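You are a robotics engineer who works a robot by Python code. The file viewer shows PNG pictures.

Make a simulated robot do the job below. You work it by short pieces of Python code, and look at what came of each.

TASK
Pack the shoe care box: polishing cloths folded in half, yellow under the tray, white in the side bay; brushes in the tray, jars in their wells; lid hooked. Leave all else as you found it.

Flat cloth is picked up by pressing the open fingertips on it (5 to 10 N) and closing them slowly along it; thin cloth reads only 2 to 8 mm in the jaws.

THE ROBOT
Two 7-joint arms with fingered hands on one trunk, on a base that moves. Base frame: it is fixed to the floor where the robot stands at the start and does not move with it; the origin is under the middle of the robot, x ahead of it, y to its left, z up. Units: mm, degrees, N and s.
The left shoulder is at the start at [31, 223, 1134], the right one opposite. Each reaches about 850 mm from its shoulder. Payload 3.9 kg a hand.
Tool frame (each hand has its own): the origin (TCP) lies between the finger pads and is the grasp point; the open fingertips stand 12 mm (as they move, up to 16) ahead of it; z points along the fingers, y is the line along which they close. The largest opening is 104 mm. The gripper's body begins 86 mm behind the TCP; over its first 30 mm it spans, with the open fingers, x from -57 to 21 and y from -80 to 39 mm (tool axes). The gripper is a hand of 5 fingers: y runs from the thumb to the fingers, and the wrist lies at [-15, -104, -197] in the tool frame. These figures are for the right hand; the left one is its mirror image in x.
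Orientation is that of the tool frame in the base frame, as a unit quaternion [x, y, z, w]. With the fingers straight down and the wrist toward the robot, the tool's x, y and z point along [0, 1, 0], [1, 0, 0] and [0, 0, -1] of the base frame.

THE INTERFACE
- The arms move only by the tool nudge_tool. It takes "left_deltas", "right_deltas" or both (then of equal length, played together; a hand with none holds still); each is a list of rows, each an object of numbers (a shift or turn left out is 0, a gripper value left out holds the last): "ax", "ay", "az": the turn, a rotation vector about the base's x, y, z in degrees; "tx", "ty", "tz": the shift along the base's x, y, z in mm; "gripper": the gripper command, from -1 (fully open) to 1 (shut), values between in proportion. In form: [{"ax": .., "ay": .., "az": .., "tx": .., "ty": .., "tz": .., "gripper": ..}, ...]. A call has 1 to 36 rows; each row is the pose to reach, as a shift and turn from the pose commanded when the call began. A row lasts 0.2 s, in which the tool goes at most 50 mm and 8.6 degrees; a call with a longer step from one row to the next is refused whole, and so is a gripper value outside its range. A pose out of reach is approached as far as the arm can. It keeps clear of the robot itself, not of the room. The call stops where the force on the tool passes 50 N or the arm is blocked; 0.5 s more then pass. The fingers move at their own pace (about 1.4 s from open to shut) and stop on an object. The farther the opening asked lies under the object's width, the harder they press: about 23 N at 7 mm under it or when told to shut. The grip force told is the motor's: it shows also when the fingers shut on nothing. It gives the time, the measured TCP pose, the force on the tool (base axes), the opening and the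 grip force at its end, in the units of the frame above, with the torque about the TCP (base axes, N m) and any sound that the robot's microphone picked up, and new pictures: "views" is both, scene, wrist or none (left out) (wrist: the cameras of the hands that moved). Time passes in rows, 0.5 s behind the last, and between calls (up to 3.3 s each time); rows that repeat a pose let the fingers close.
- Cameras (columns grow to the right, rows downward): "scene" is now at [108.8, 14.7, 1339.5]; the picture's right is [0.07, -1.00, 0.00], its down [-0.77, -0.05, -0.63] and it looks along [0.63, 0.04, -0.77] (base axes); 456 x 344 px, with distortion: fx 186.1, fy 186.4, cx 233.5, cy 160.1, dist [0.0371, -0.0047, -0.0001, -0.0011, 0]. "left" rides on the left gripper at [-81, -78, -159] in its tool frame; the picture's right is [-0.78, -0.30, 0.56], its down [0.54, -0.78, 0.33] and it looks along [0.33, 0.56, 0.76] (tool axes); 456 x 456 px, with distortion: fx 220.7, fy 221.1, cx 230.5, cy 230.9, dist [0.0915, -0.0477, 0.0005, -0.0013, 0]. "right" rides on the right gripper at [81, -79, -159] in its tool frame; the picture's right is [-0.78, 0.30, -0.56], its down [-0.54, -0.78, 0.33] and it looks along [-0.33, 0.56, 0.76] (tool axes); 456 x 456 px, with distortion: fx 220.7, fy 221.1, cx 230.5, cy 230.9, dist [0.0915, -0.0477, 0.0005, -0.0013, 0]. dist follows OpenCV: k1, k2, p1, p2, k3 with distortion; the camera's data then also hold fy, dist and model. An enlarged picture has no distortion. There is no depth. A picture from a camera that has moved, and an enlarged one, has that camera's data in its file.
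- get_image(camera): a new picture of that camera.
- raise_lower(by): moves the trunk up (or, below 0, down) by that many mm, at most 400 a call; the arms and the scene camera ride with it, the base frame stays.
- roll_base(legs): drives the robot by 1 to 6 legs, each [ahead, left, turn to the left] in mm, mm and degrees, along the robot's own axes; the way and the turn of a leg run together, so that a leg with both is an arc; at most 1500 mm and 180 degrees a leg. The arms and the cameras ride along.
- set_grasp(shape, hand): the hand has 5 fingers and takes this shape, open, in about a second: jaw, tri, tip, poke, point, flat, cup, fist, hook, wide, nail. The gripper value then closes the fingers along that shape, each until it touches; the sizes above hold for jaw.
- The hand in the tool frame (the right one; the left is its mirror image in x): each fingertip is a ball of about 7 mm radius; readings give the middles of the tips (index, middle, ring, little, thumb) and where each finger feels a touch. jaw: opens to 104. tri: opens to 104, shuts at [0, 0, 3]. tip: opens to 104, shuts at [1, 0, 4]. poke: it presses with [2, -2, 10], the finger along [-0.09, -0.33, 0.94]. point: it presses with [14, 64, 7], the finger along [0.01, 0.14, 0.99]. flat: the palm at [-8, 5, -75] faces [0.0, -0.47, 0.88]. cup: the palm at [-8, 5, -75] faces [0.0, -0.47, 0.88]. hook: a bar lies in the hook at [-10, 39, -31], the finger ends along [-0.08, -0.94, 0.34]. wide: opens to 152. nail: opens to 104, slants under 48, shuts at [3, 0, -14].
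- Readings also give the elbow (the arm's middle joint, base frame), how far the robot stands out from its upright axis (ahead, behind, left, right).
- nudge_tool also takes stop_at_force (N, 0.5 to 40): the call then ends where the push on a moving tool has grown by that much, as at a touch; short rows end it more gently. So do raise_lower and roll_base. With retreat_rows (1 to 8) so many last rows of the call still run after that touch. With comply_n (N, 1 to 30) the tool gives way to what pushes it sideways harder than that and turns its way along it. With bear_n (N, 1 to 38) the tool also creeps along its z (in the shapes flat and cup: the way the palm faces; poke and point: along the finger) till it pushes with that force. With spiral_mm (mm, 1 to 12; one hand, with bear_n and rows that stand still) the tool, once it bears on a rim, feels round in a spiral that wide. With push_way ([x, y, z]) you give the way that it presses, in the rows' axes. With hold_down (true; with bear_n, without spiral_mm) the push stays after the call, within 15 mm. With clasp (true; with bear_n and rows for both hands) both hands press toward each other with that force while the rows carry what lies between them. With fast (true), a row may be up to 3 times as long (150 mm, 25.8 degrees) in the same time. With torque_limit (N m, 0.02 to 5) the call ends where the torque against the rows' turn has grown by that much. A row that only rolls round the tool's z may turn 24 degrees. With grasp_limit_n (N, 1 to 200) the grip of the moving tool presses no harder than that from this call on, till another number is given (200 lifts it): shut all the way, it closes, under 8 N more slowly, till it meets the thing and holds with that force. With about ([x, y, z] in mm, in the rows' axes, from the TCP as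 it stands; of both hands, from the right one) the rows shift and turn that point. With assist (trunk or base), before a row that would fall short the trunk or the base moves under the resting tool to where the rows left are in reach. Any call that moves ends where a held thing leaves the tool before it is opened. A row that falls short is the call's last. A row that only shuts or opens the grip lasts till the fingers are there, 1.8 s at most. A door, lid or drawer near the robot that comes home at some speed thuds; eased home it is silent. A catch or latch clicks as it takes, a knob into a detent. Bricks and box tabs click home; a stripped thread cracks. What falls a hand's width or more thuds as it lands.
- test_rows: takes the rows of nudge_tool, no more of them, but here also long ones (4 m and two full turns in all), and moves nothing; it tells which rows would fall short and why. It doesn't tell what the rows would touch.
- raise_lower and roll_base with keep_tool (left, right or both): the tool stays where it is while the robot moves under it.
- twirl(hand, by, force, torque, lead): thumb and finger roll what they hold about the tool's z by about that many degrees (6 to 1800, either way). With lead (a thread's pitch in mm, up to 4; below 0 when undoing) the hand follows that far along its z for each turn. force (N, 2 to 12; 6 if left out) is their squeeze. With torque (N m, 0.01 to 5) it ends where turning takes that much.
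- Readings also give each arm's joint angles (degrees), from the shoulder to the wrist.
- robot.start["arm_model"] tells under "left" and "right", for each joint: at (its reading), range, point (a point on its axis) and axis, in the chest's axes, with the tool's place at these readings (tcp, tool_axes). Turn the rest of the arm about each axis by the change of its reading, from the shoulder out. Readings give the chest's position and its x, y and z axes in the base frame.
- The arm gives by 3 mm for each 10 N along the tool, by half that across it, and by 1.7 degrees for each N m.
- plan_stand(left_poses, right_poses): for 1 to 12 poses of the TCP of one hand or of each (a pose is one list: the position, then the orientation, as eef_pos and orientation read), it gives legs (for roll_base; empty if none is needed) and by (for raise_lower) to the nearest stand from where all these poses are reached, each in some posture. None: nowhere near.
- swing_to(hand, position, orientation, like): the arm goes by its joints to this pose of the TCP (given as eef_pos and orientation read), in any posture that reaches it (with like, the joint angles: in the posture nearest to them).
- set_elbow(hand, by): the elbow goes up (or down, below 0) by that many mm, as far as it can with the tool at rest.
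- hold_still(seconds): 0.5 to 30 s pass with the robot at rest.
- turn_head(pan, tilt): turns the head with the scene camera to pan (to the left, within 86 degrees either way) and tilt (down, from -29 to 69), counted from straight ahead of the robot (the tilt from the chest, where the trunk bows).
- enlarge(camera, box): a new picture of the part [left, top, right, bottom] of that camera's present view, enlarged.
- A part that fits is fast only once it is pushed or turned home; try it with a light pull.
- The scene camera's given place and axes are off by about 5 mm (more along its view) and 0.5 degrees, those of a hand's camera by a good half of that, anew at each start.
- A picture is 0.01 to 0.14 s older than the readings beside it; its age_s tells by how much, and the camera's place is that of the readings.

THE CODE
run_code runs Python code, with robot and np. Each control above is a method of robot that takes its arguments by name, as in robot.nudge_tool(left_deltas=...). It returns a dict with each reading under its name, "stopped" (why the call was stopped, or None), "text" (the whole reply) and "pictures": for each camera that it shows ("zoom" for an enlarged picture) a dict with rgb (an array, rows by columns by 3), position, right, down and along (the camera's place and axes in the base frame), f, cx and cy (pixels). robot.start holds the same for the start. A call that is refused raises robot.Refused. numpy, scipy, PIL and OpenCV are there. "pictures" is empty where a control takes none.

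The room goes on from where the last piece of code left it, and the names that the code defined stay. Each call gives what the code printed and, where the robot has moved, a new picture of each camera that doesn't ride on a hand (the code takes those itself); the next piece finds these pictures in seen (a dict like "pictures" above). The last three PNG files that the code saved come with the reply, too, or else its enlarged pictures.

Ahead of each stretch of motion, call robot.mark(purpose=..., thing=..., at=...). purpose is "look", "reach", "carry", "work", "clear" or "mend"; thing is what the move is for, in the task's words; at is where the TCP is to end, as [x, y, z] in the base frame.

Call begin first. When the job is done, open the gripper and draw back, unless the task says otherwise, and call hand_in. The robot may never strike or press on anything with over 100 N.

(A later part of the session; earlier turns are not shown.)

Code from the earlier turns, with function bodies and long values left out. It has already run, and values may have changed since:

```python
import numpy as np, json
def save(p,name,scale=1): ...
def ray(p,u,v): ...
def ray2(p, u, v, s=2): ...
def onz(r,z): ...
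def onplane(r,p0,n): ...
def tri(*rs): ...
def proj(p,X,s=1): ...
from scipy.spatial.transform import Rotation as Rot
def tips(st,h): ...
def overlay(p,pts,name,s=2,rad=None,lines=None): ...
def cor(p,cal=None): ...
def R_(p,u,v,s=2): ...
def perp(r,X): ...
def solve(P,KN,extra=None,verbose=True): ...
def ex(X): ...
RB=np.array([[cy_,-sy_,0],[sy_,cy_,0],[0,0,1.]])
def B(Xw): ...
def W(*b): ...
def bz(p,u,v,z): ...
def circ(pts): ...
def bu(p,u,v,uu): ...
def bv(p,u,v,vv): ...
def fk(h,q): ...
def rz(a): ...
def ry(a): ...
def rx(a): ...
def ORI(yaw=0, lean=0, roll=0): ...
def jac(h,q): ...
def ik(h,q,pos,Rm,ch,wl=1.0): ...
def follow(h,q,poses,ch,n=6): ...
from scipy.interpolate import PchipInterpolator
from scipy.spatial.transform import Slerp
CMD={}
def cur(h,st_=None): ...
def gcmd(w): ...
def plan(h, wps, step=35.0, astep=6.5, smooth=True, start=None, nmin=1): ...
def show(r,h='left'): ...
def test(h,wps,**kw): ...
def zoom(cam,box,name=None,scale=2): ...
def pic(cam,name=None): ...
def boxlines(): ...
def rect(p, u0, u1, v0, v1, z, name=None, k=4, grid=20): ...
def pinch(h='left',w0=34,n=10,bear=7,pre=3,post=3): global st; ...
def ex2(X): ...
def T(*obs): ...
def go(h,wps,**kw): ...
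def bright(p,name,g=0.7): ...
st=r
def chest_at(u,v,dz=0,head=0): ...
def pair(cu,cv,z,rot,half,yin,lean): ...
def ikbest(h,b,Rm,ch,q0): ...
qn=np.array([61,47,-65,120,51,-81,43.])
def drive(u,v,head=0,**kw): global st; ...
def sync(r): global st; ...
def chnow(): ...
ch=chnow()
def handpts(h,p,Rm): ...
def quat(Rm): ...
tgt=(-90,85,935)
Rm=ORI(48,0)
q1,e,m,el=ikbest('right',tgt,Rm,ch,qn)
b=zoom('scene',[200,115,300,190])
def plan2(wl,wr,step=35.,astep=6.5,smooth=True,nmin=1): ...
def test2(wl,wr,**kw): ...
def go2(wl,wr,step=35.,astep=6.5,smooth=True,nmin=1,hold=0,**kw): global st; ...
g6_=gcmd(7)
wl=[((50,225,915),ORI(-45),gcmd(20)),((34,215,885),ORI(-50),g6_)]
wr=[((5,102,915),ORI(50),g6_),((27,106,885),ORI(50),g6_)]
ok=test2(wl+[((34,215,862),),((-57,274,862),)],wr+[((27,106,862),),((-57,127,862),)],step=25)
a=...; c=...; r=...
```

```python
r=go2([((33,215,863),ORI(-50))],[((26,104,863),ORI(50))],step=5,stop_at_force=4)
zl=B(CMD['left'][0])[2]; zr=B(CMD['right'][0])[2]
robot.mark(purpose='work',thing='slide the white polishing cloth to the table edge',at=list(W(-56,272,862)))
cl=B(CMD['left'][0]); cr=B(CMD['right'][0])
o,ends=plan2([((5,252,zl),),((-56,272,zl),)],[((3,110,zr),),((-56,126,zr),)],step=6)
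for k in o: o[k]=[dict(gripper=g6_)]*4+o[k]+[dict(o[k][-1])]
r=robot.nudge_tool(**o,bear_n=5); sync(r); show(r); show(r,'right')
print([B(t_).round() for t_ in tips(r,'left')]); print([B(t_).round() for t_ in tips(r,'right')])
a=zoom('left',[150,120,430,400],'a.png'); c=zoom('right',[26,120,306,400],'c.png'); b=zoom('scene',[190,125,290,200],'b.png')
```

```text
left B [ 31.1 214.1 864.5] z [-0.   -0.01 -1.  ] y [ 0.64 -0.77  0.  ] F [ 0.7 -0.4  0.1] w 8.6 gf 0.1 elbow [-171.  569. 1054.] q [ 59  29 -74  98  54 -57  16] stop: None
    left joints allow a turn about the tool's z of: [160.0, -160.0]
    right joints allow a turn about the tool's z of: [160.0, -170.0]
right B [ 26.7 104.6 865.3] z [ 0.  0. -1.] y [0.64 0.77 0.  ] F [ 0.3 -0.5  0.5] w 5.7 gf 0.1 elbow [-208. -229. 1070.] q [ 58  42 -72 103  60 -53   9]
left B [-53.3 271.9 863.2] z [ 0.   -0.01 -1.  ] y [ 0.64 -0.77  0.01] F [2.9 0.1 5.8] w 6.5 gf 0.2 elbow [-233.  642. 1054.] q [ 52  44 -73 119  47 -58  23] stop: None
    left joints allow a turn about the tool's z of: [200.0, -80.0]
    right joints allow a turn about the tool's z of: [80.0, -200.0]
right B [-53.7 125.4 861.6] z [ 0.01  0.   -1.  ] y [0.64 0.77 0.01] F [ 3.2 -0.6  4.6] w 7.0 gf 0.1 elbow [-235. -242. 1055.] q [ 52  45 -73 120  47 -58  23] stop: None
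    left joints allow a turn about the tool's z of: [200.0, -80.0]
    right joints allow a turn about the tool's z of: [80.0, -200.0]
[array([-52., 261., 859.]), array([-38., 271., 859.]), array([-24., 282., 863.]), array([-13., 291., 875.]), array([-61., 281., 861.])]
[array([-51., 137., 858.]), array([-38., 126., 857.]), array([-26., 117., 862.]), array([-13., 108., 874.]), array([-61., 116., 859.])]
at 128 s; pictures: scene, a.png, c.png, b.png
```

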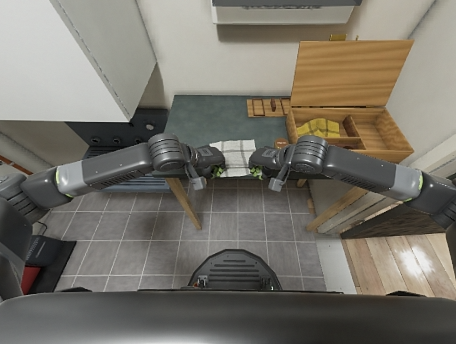

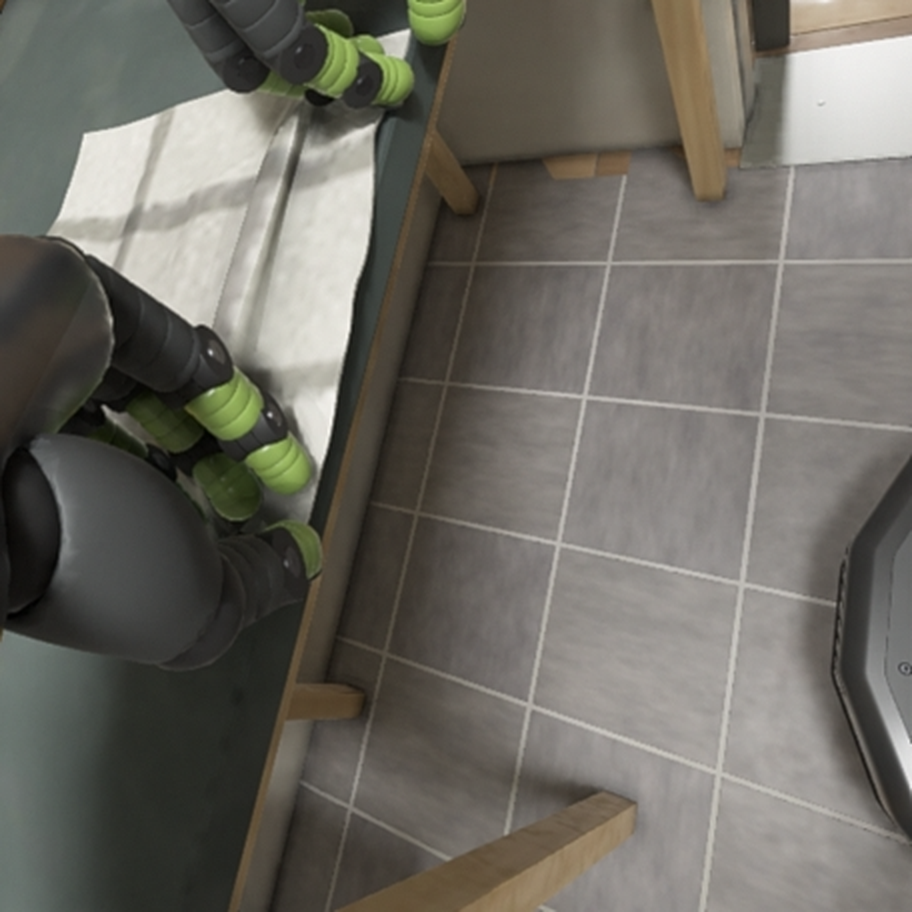

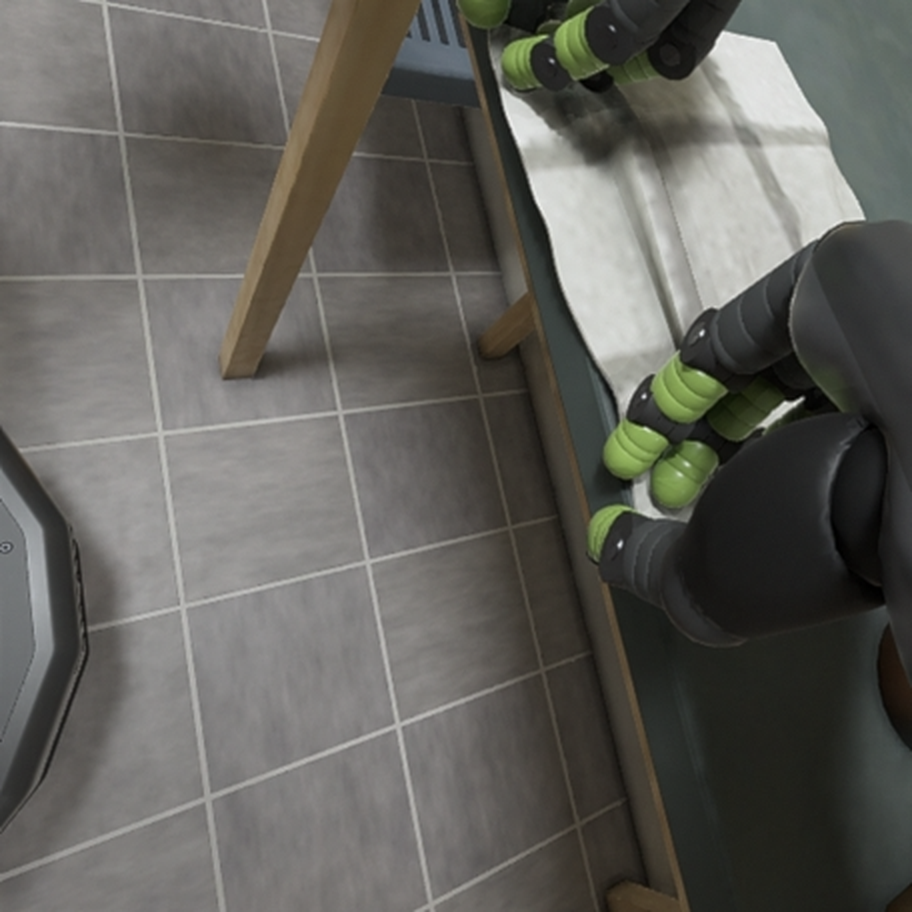

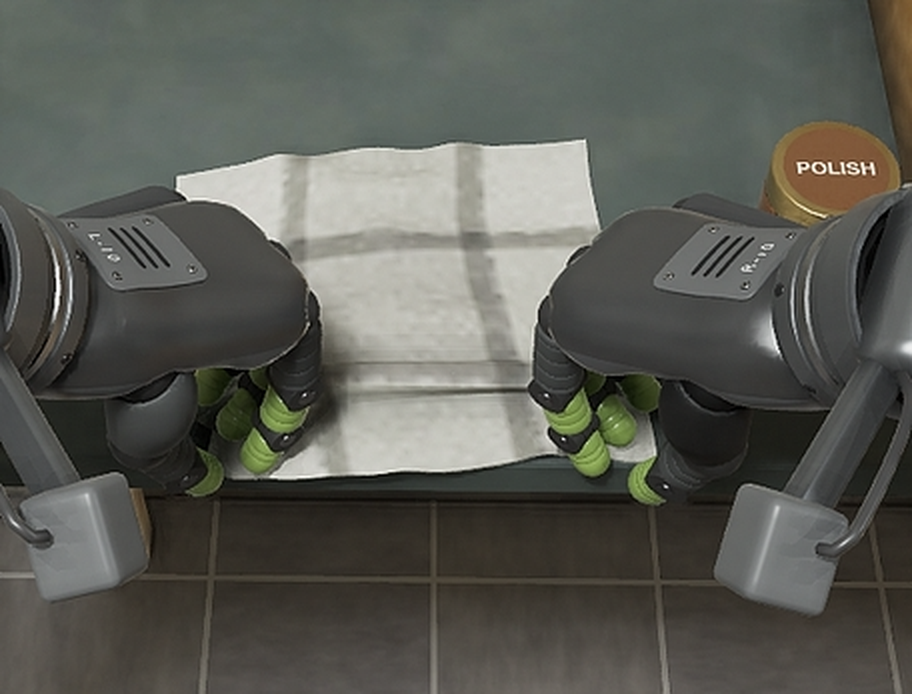

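```python
r=go2([((-52,272,878),ORI(-50)),((-33,269,880),)],[((-52,126,878),ORI(50)),((-24,131,880),)],step=10)
a=zoom('left',[150,120,430,400],'a.png'); c=zoom('right',[26,120,306,400],'c.png'); b=zoom('scene',[190,125,290,200]); rect(b,-80,150,70,330,851,'b.png',k=3.4);
```

```text
left B [-33.8 269.2 876.9] z [-0.01  0.   -1.  ] y [ 0.64 -0.76 -0.01] F [0.  0.  0.7] w 6.5 gf 0.0 elbow [-221.  633. 1062.] q [ 55  43 -72 116  51 -60  21] stop: None
    left joints allow a turn about the tool's z of: [190.0, -140.0]
    right joints allow a turn about the tool's z of: [80.0, -190.0]
right B [-26.4 131.6 877.7] z [-0.01  0.   -1.  ] y [ 0.64  0.77 -0.01] F [ 0.1  0.1 -0.1] w 7.3 gf 0.0 elbow [-216. -226. 1063.] q [ 55  43 -72 115  53 -59  20]
at 129 s; pictures: scene, a.png, c.png, b.png
```

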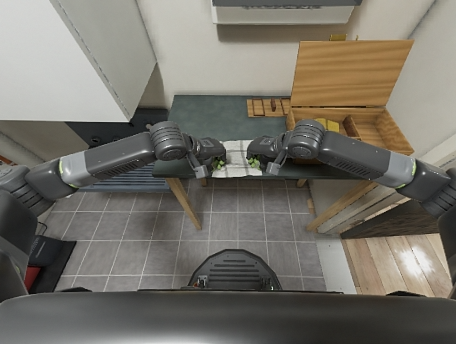

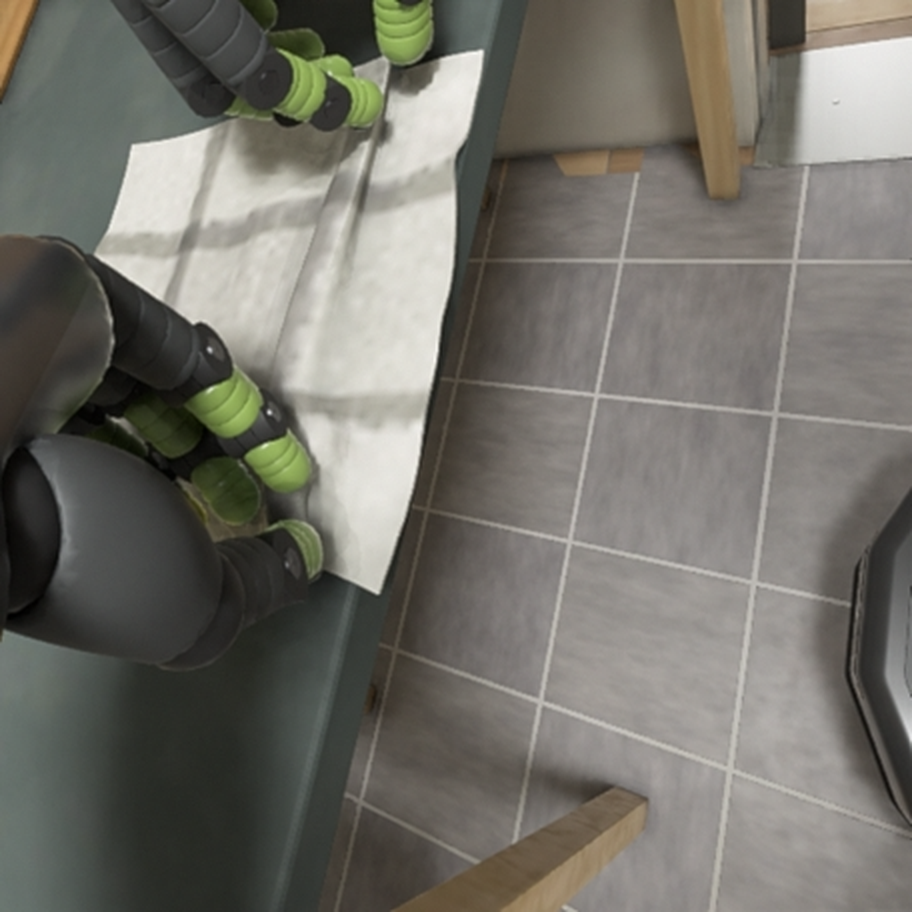

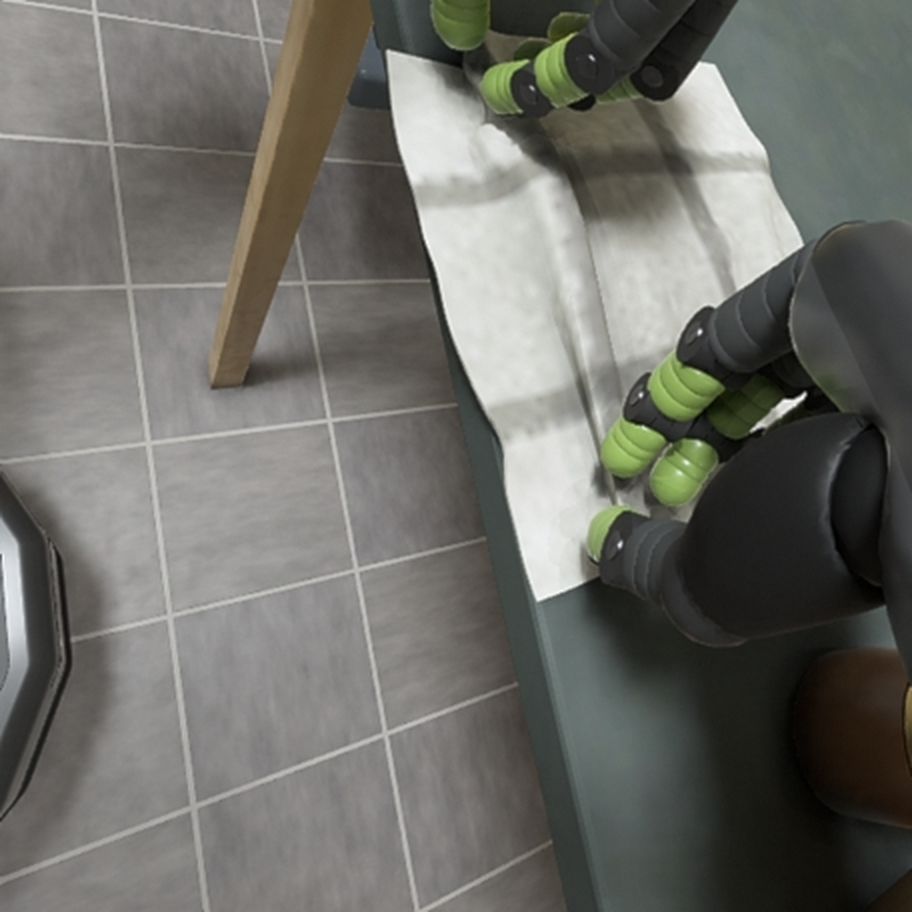

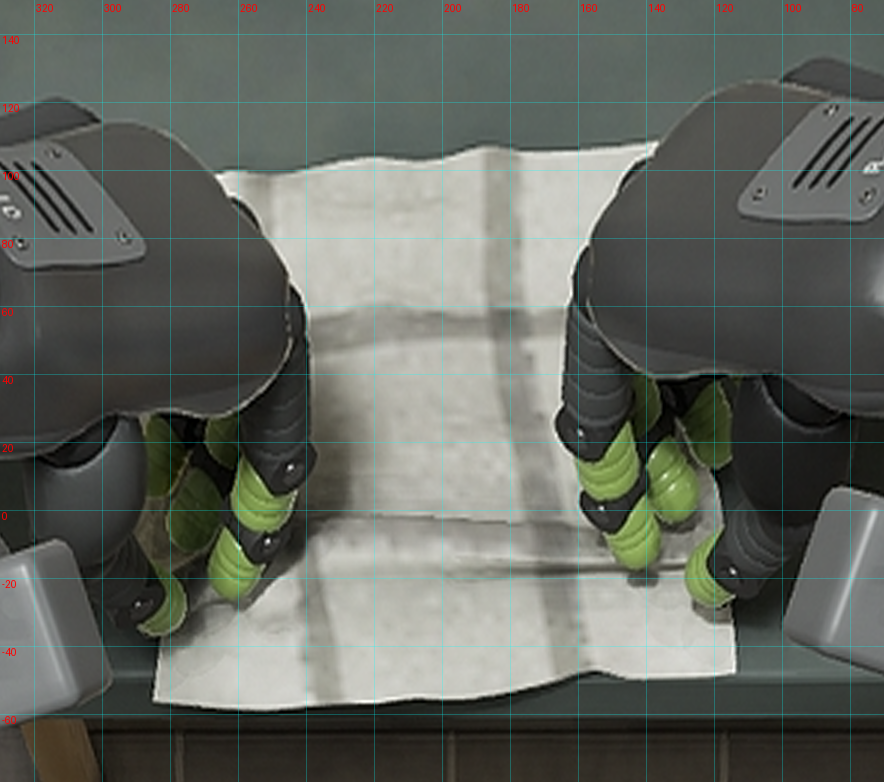

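```python
r=go2([((-34,268,862),ORI(-50))],[((-26,131,862),ORI(50))],step=6,stop_at_force=4)
cl=B(CMD['left'][0]); cr=B(CMD['right'][0])
o,ends=plan2([(cl+[-19,-1,0],)],[(cr+[-28,1,0],)],step=3)
for k in o: o[k]=[dict(gripper=g6_)]*4+o[k]+[dict(o[k][-1])]
r=robot.nudge_tool(**o,bear_n=6); sync(r); show(r); show(r,'right')
a=zoom('left',[150,120,430,400],'a.png'); c=zoom('right',[26,120,306,400],'c.png'); b=zoom('scene',[190,125,290,200]); rect(b,-90,140,70,330,851,'b.png',k=3.4);
```

```text
left B [-33.4 268.2 862.9] z [ 0. -0. -1.] y [ 0.65 -0.76  0.  ] F [0.  0.3 1.7] w 7.1 gf 0.1 elbow [-224.  634. 1052.] q [ 53  42 -72 115  48 -58  21] stop: None
    left joints allow a turn about the tool's z of: [190.0, -80.0]
    right joints allow a turn about the tool's z of: [80.0, -190.0]
right B [-26.  131.6 862.8] z [ 0. -0. -1.] y [0.64 0.77 0.  ] F [-0.  -0.2  2.6] w 7.3 gf 0.0 elbow [-220. -227. 1056.] q [ 54  42 -72 114  50 -57  19]
left B [-50.3 267.2 863.3] z [ 0.02 -0.   -1.  ] y [ 0.65 -0.76  0.01] F [ 4.7 -0.5  6.8] w 6.6 gf 0.0 elbow [-230.  636. 1049.] q [ 51  43 -72 119  45 -59  24] stop: None
    left joints allow a turn about the tool's z of: [200.0, -130.0]
    right joints allow a turn about the tool's z of: [130.0, -200.0]
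right B [-51.4 132.7 863.2] z [ 0.01  0.01 -1.  ] y [0.64 0.77 0.01] F [4.1 0.9 5.6] w 6.3 gf 0.1 elbow [-230. -237. 1050.] q [ 51  44 -72 119  46 -58  23] stop: None
    left joints allow a turn about the tool's z of: [200.0, -130.0]
    right joints allow a turn about the tool's z of: [130.0, -200.0]
at 134 s; pictures: scene, a.png, c.png, b.png
```

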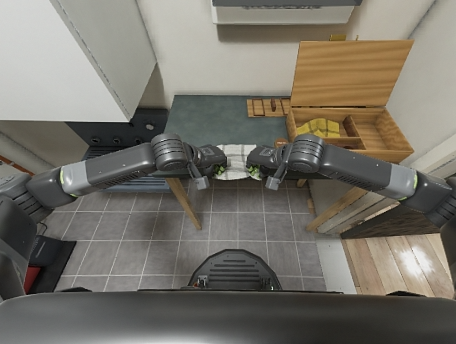

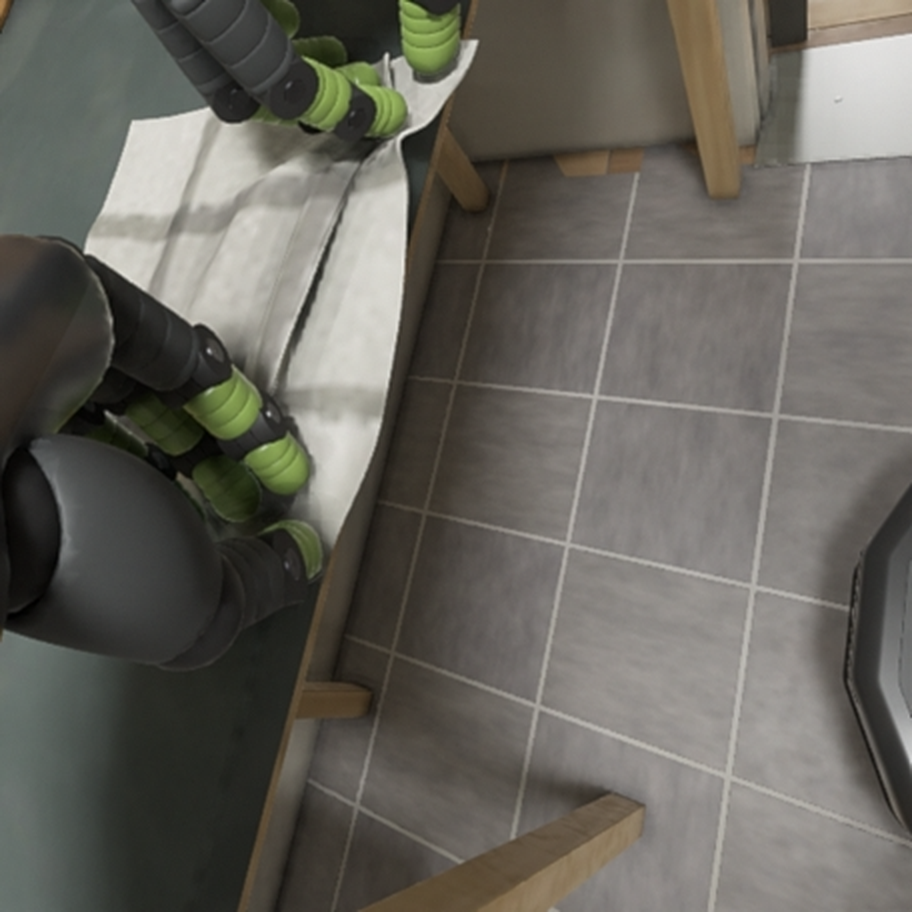

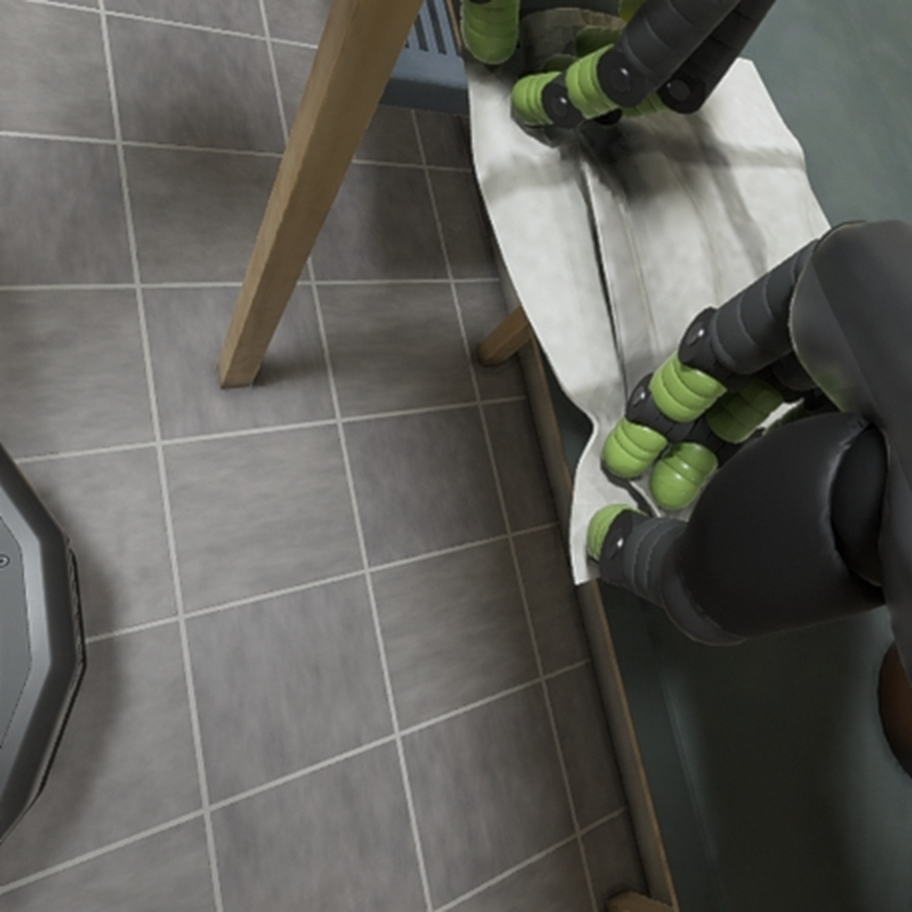

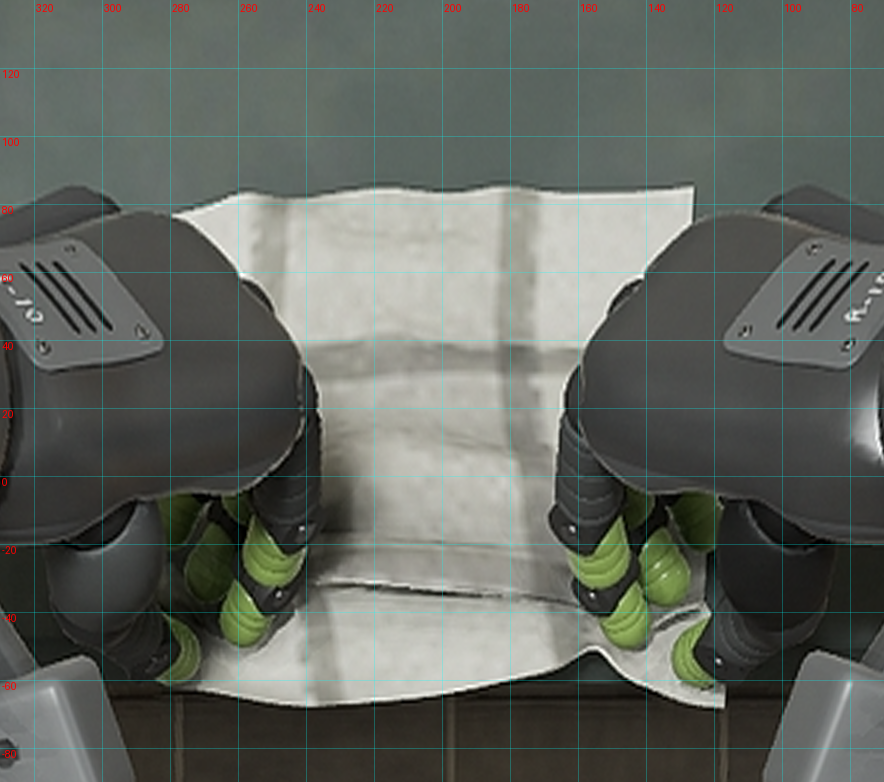

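```python
wl=[((-56,268,882),ORI(-47,5),gcmd(12)),((-90,275,875),ORI(-33,32),gcmd(34)),((-98,278,848),ORI(-25,50),gcmd(38))]
wr=[((-56,132,882),ORI(47,5),gcmd(12)),((-90,125,875),ORI(33,32),gcmd(34)),((-98,122,848),ORI(25,50),gcmd(38))]
ok=test2(wl+[((-62,266,838),),((-56,264,856),)],wr+[((-62,134,838),),((-56,136,856),)],step=20)
if ok:
    robot.mark(purpose='reach',thing='white polishing cloth, near corners',at=list(W(-58,266,852)))
    r=go2(wl,wr,step=15,astep=5,hold=1)
    print([B(t_).round() for t_ in tips(r,'left')]); print([B(t_).round() for t_ in tips(r,'right')])
    a=zoom('left',[150,120,430,400],'a.png'); c=zoom('right',[26,120,306,400],'c.png'); b=zoom('scene',[190,135,280,203],'b.png')
```

```text
12 rows: ['every row is in reach']
left B [-101.9  279.2  845.1] z [ 0.69 -0.33 -0.65] y [ 0.59 -0.28  0.76] F [-0.8  0.3  0.5] w 37.1 gf 0.0 elbow [-518.  586.  934.] q [-20  31 -33 121 -80 -16  93] stop: None
    left joints allow a turn about the tool's z of: [120.0, -40.0]
    right joints allow a turn about the tool's z of: [50.0, -120.0]
right B [-99.7 123.2 847.2] z [ 0.69  0.32 -0.65] y [0.59 0.27 0.76] F [0.5 0.3 0. ] w 36.2 gf 0.0 elbow [-507. -189.  936.] q [-19  33 -35 122 -79 -20  93]
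[array([-87., 265., 863.]), array([-79., 281., 862.]), array([-74., 296., 864.]), array([-76., 314., 874.]), array([-115.,  285.,  822.])]
[array([-85., 137., 864.]), array([-77., 121., 865.]), array([-72., 105., 868.]), array([-73.,  88., 876.]), array([-114.,  117.,  825.])]
at 138 s; pictures: scene, a.png, c.png, b.png
```

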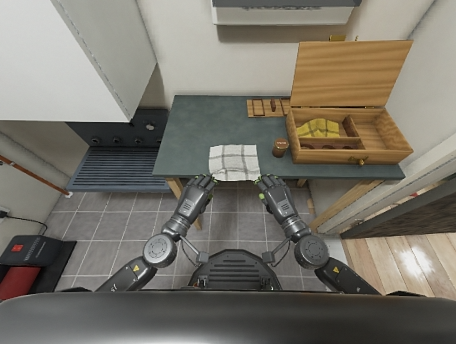

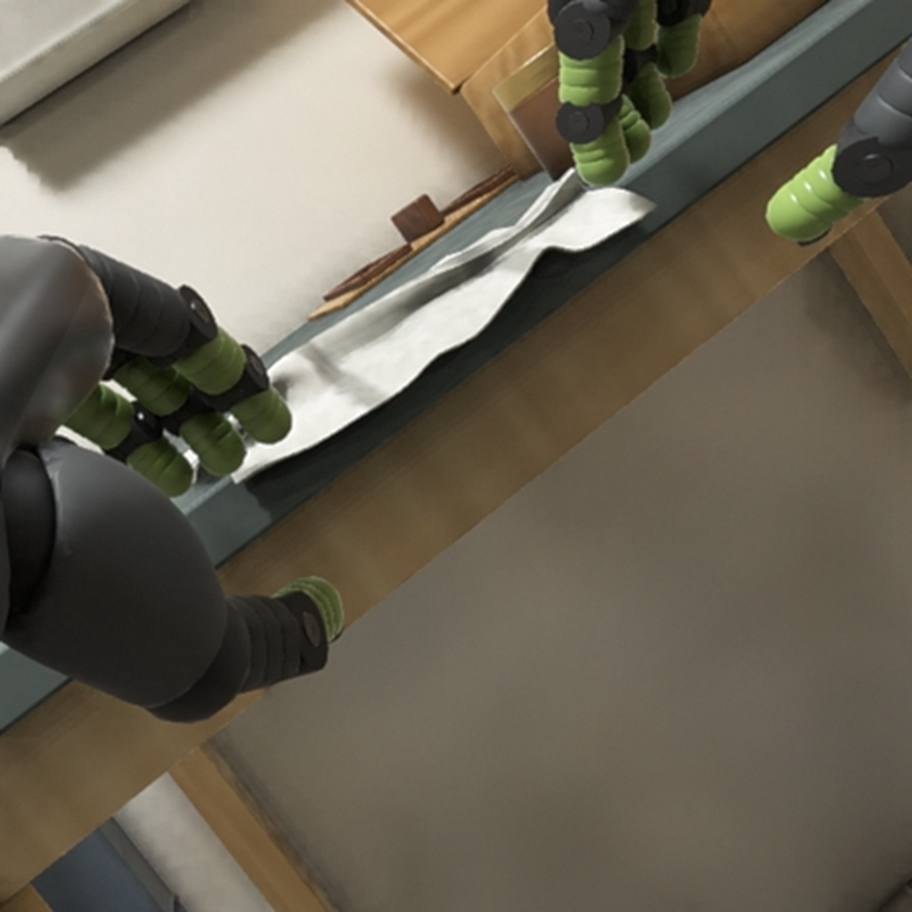

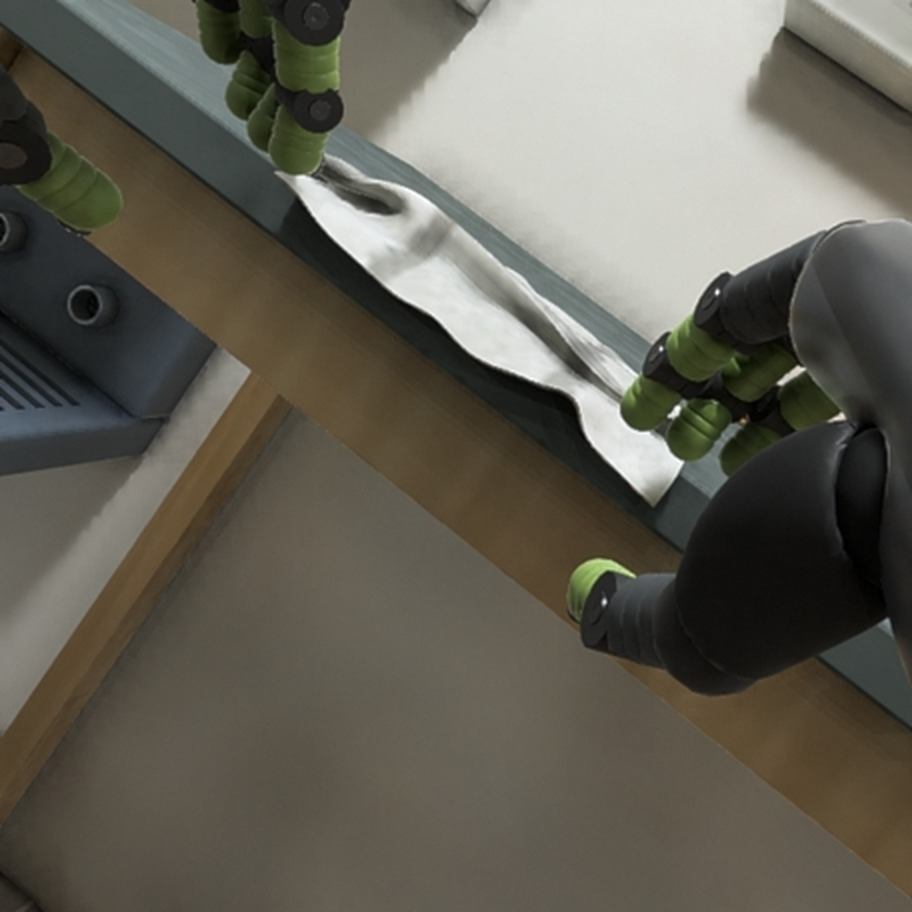

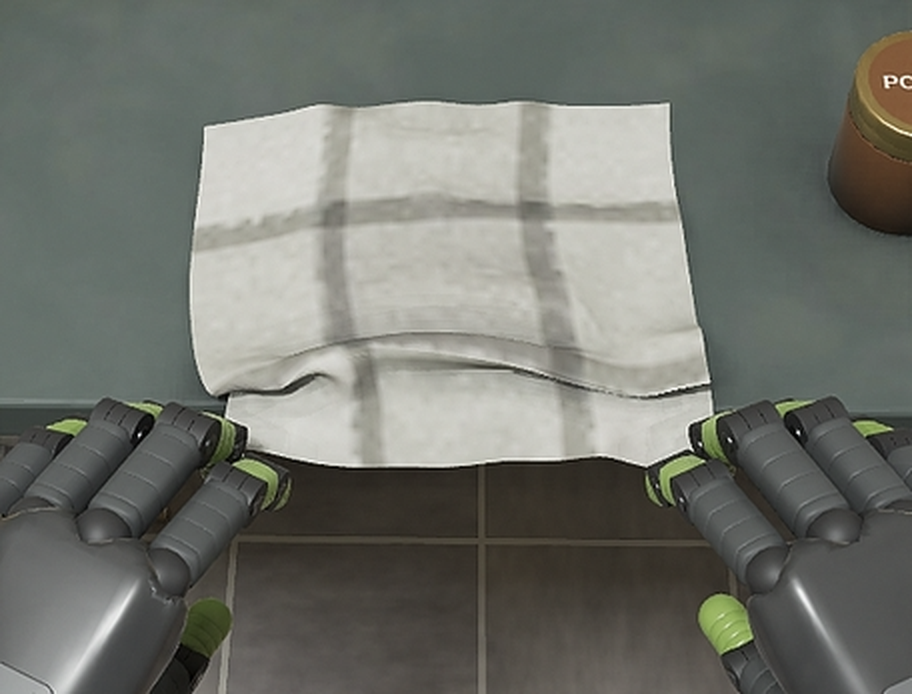

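```python
print('L corner',T((a,231,479),(c,274,173)),'R corner',T((a,656,207),(c,654,506)),'notch',T((a,547,248),(c,575,399)))
print('edge top (scene)',bz(b,800,412,850),bz(b,60,412,850))
for uu in (-47,-50):
    print(uu,'lower edge L',bu(a,300,510,uu),bu(a,700,200,uu),'R',bu(c,200,186,uu),bu(c,600,483,uu))
print('top edge L',bz(a,205,484,850),'R',bz(c,700,490,850),bz(c,100,65,850))
rect(b,-90,110,90,320,851,'b.png',k=4);
```

```text
L corner (array([-64.6, 283. , 849.3]), array([1.8, 1.8])) R corner (array([-67.1, 117. , 838.4]), array([0.6, 0.6])) notch (array([-66.6, 156.6, 849.5]), array([0.4, 0.4]))
edge top (scene) [-48.8   88.98 850.  ] [-51.92 339.64 850.  ]
-47 lower edge L [-47.   270.82 825.69] [-47.    86.68 826.68] R [-47.   316.79 823.75] [-47.   135.99 827.92]
-50 lower edge L [-50.   270.93 826.48] [-50.    89.04 827.45] R [-50.   314.38 824.58] [-50.   135.78 828.7 ]
top edge L [-33.61 291.7  850.  ] R [-64.59 108.67 850.  ] [-107.34  313.18  850.  ]
at 138 s; pictures: b.png
```

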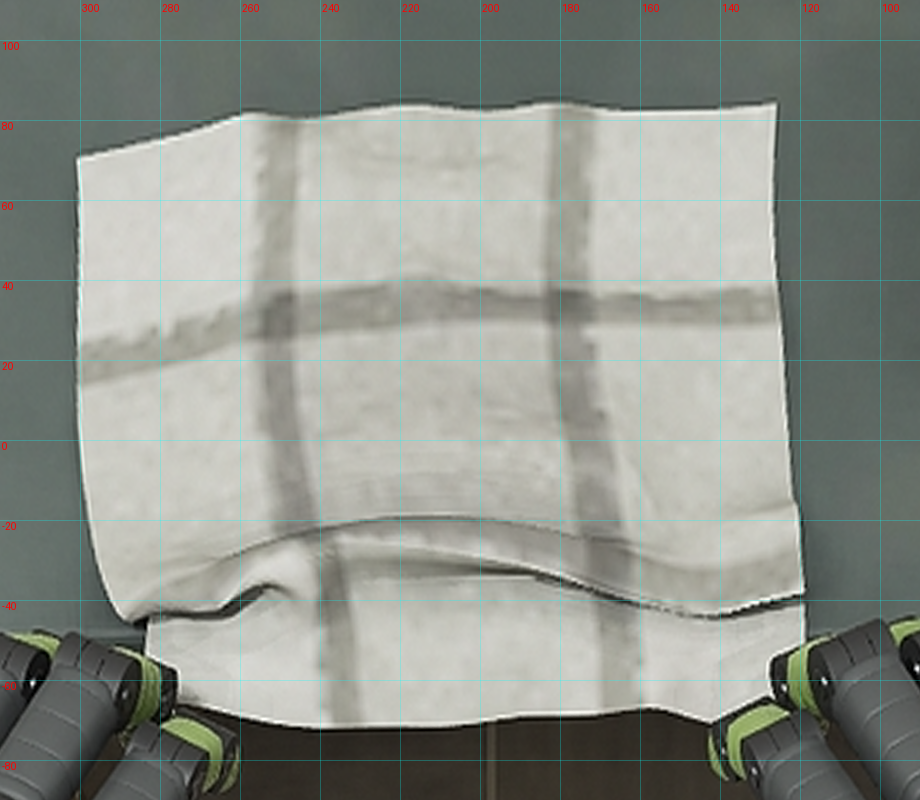

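```python
r=go2([((-49,260,850),ORI(-25,50),gcmd(38))],[((-48.5,141,847),ORI(25,50),gcmd(38))],step=8,stop_at_force=4)
print([B(t_).round() for t_ in tips(r,'left')]); print([B(t_).round() for t_ in tips(r,'right')])
a=zoom('left',[180,200,340,360],'a.png'); c=zoom('right',[116,200,276,360],'c.png')
```

```text
left B [-47.2 259.9 849. ] z [ 0.69 -0.33 -0.64] y [ 0.58 -0.27  0.76] F [-0.3  0.1 -0.3] w 38.4 gf 0.1 elbow [-457.  573.  919.] q [ -8  29 -38 116 -65 -19  82] stop: None
    left joints allow a turn about the tool's z of: [120.0, -50.0]
    right joints allow a turn about the tool's z of: [50.0, -120.0]
right B [-47.1 139.  845.1] z [ 0.69  0.33 -0.65] y [0.59 0.27 0.76] F [0.  0.3 0.8] w 36.7 gf 0.0 elbow [-458. -175.  916.] q [ -8  30 -38 116 -67 -20  85]
[array([-32., 246., 867.]), array([-26., 262., 867.]), array([-20., 277., 868.]), array([-21., 295., 878.]), array([-60., 266., 826.])]
[array([-32., 153., 863.]), array([-24., 137., 862.]), array([-19., 121., 866.]), array([-20., 104., 873.]), array([-61., 133., 823.])]
at 141 s; pictures: scene, a.png, c.png
```

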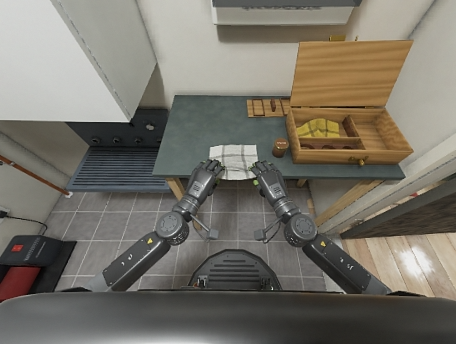

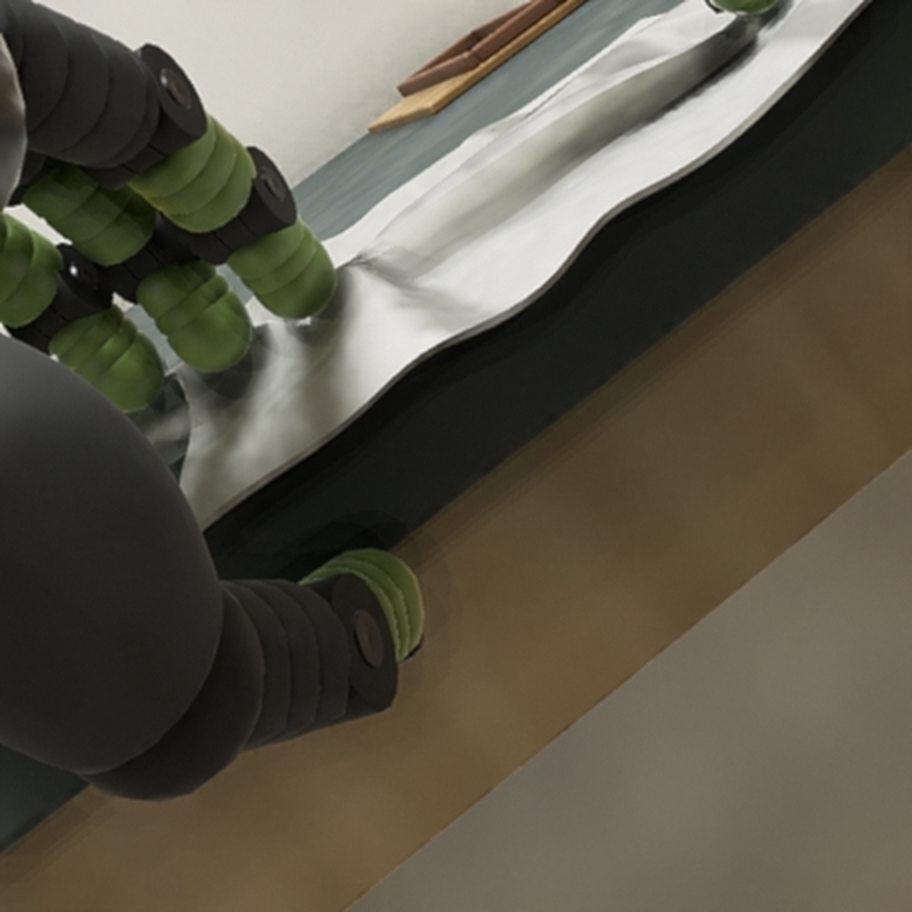

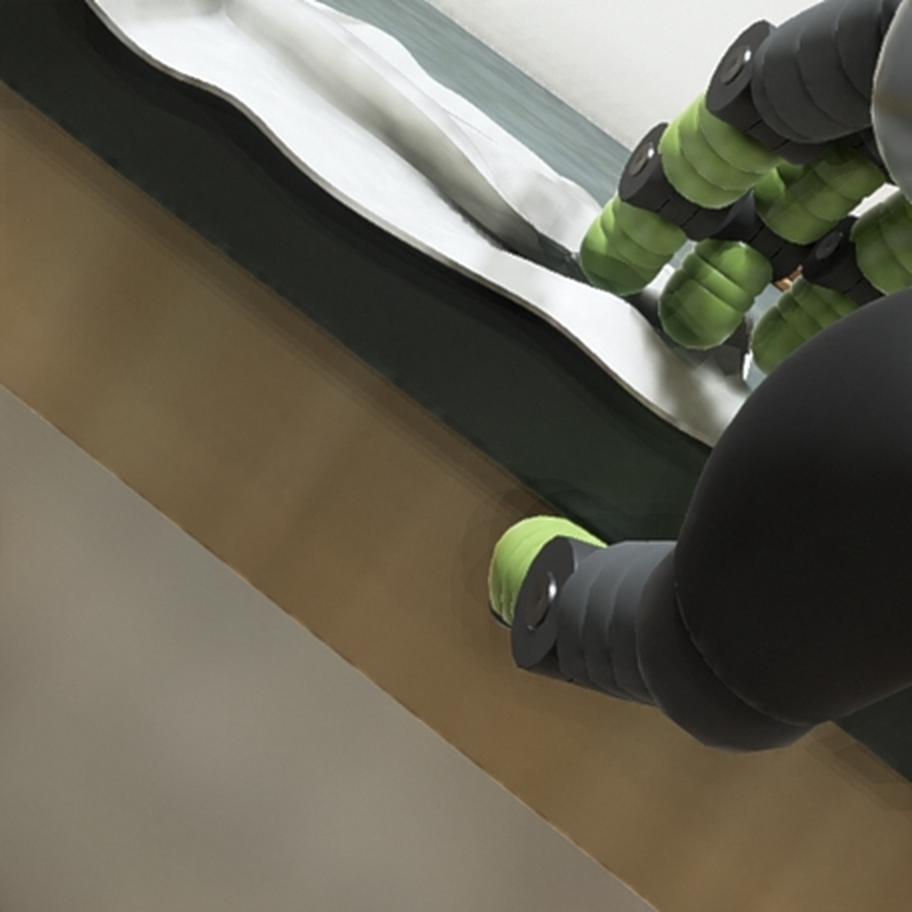

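```python
robot.mark(purpose='work',thing='fold the white polishing cloth in half',at=list(W(-57,264,857)))
wl=[((-53,262,854),ORI(-25,50),gcmd(18)),((-56,264,856),None,gcmd(4)),((-57,264,857),None,1.0)]
wr=[((-53,138,854),ORI(25,50),gcmd(18)),((-56,136,856),None,gcmd(4)),((-57,136,857),None,1.0)]
r=go2(wl,wr,step=1.5,hold=4,grasp_limit_n=10,smooth=False)
print(r['left_fingertips'],r['right_fingertips'])
a=zoom('left',[180,200,340,360],'a.png'); c=zoom('right',[116,200,276,360],'c.png'); b=zoom('scene',[190,135,280,203],'b.png')
```

```text
left B [-57.1 262.5 857.6] z [ 0.7  -0.32 -0.64] y [ 0.58 -0.27  0.77] F [ 0.   0.  -0.4] w 9.2 gf 9.7 elbow [-466.  578.  920.] q [-10  30 -38 119 -64 -21  81] stop: None
    left_mean force: [-0.06, 0.01, -0.11]
    right_mean force: [-0.26, -0.06, 1.03]
    left joints allow a turn about the tool's z of: [120.0, -50.0]
    right joints allow a turn about the tool's z of: [50.0, -120.0]
right B [-57.1 136.1 858.6] z [ 0.7   0.32 -0.64] y [0.58 0.28 0.77] F [-0.6 -0.3  2.2] w 0.0 gf 9.8 elbow [-460. -189.  926.] q [ -9  33 -40 119 -66 -22  83]
[[-6.0, 9.2, 3.0], [10.7, 10.6, 3.0], [27.5, 7.6, 1.3], [42.6, 9.6, -12.7], [-1.0, -4.4, -0.2]] [[6.8, 3.0, 4.1], [-11.4, 3.0, 5.8], [-27.5, -0.1, 0.1], [-42.3, 1.8, -11.8], [0.1, -6.0, 4.3]]
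at 144 s; pictures: scene, a.png, c.png, b.png
```

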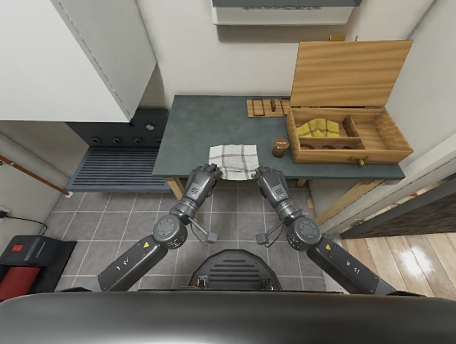

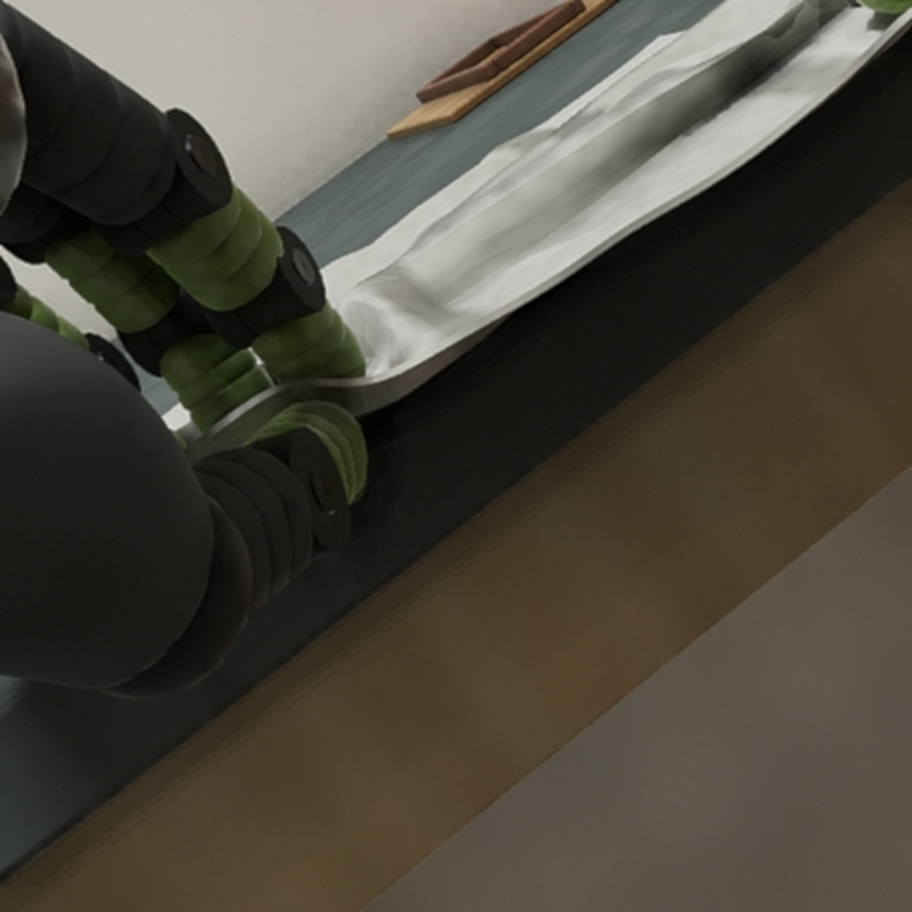

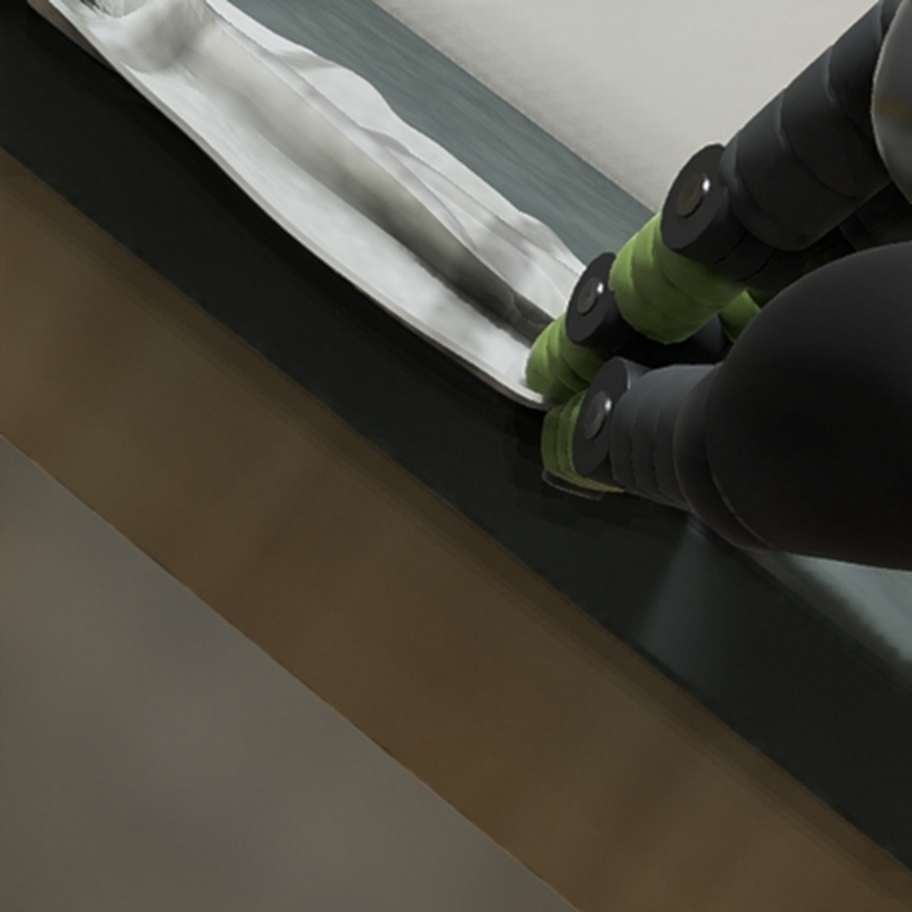

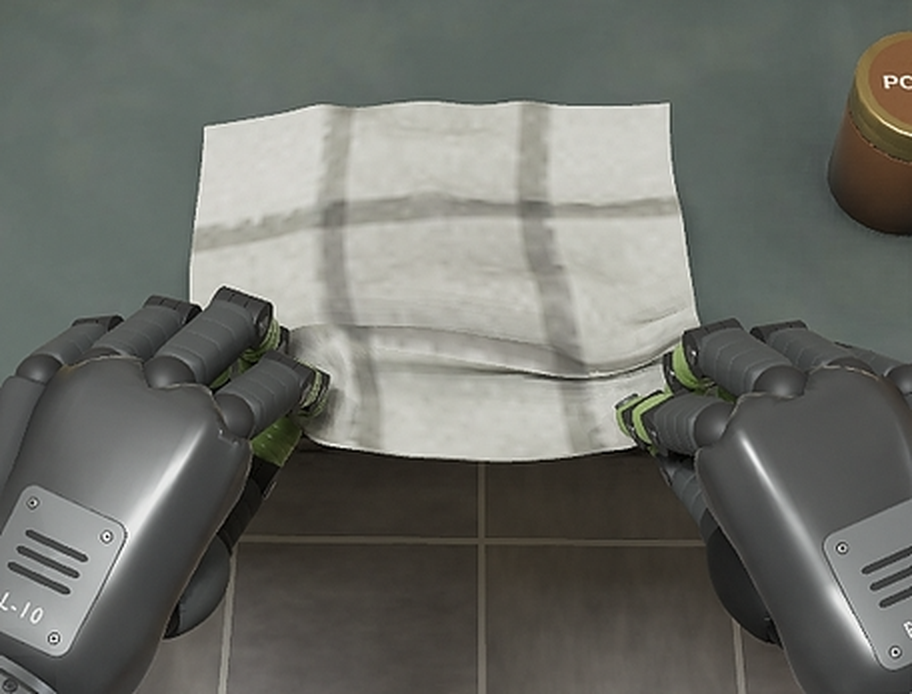

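```python
wl=[((-55,264,880),ORI(-27,45),1.0),((-45,265,915),ORI(-30,35),1.0)]
wr=[((-55,135,880),ORI(27,45),1.0),((-45,134,915),ORI(30,35),1.0)]
r=go2(wl,wr,step=8,astep=3)
print(r['left_fingertips'],r['right_fingertips'])
a=zoom('left',[150,150,430,430],'a.png'); c=zoom('right',[26,150,306,430],'c.png'); b=zoom('scene',[180,120,290,203],'b.png')
```

```text
left B [-45.5 264.3 913.3] z [ 0.5  -0.28 -0.82] y [ 0.71 -0.41  0.57] F [ 0.1 -1.3  0.5] w 4.7 gf 9.8 elbow [-341.  647.  982.] q [ 19  46 -55 132 -12 -45  56] stop: None
    left joints allow a turn about the tool's z of: [310.0, -90.0]
    right joints allow a turn about the tool's z of: [100.0, -310.0]
right B [-45.9 133.9 914.2] z [ 0.5   0.29 -0.82] y [0.71 0.41 0.58] F [0.5 1.1 0. ] w 0.0 gf 9.8 elbow [-340. -251.  983.] q [ 20  47 -56 132 -13 -45  57]
[[-5.8, 8.9, 3.4], [10.8, 8.5, 3.0], [28.3, 4.9, 0.9], [42.3, 6.3, -12.3], [-1.0, -4.3, 0.9]] [[7.1, 4.1, 4.3], [-12.2, 3.3, 5.0], [-27.5, -0.1, 0.1], [-42.3, 1.8, -11.8], [-0.7, -4.5, 4.1]]
at 147 s; pictures: scene, a.png, c.png, b.png
```

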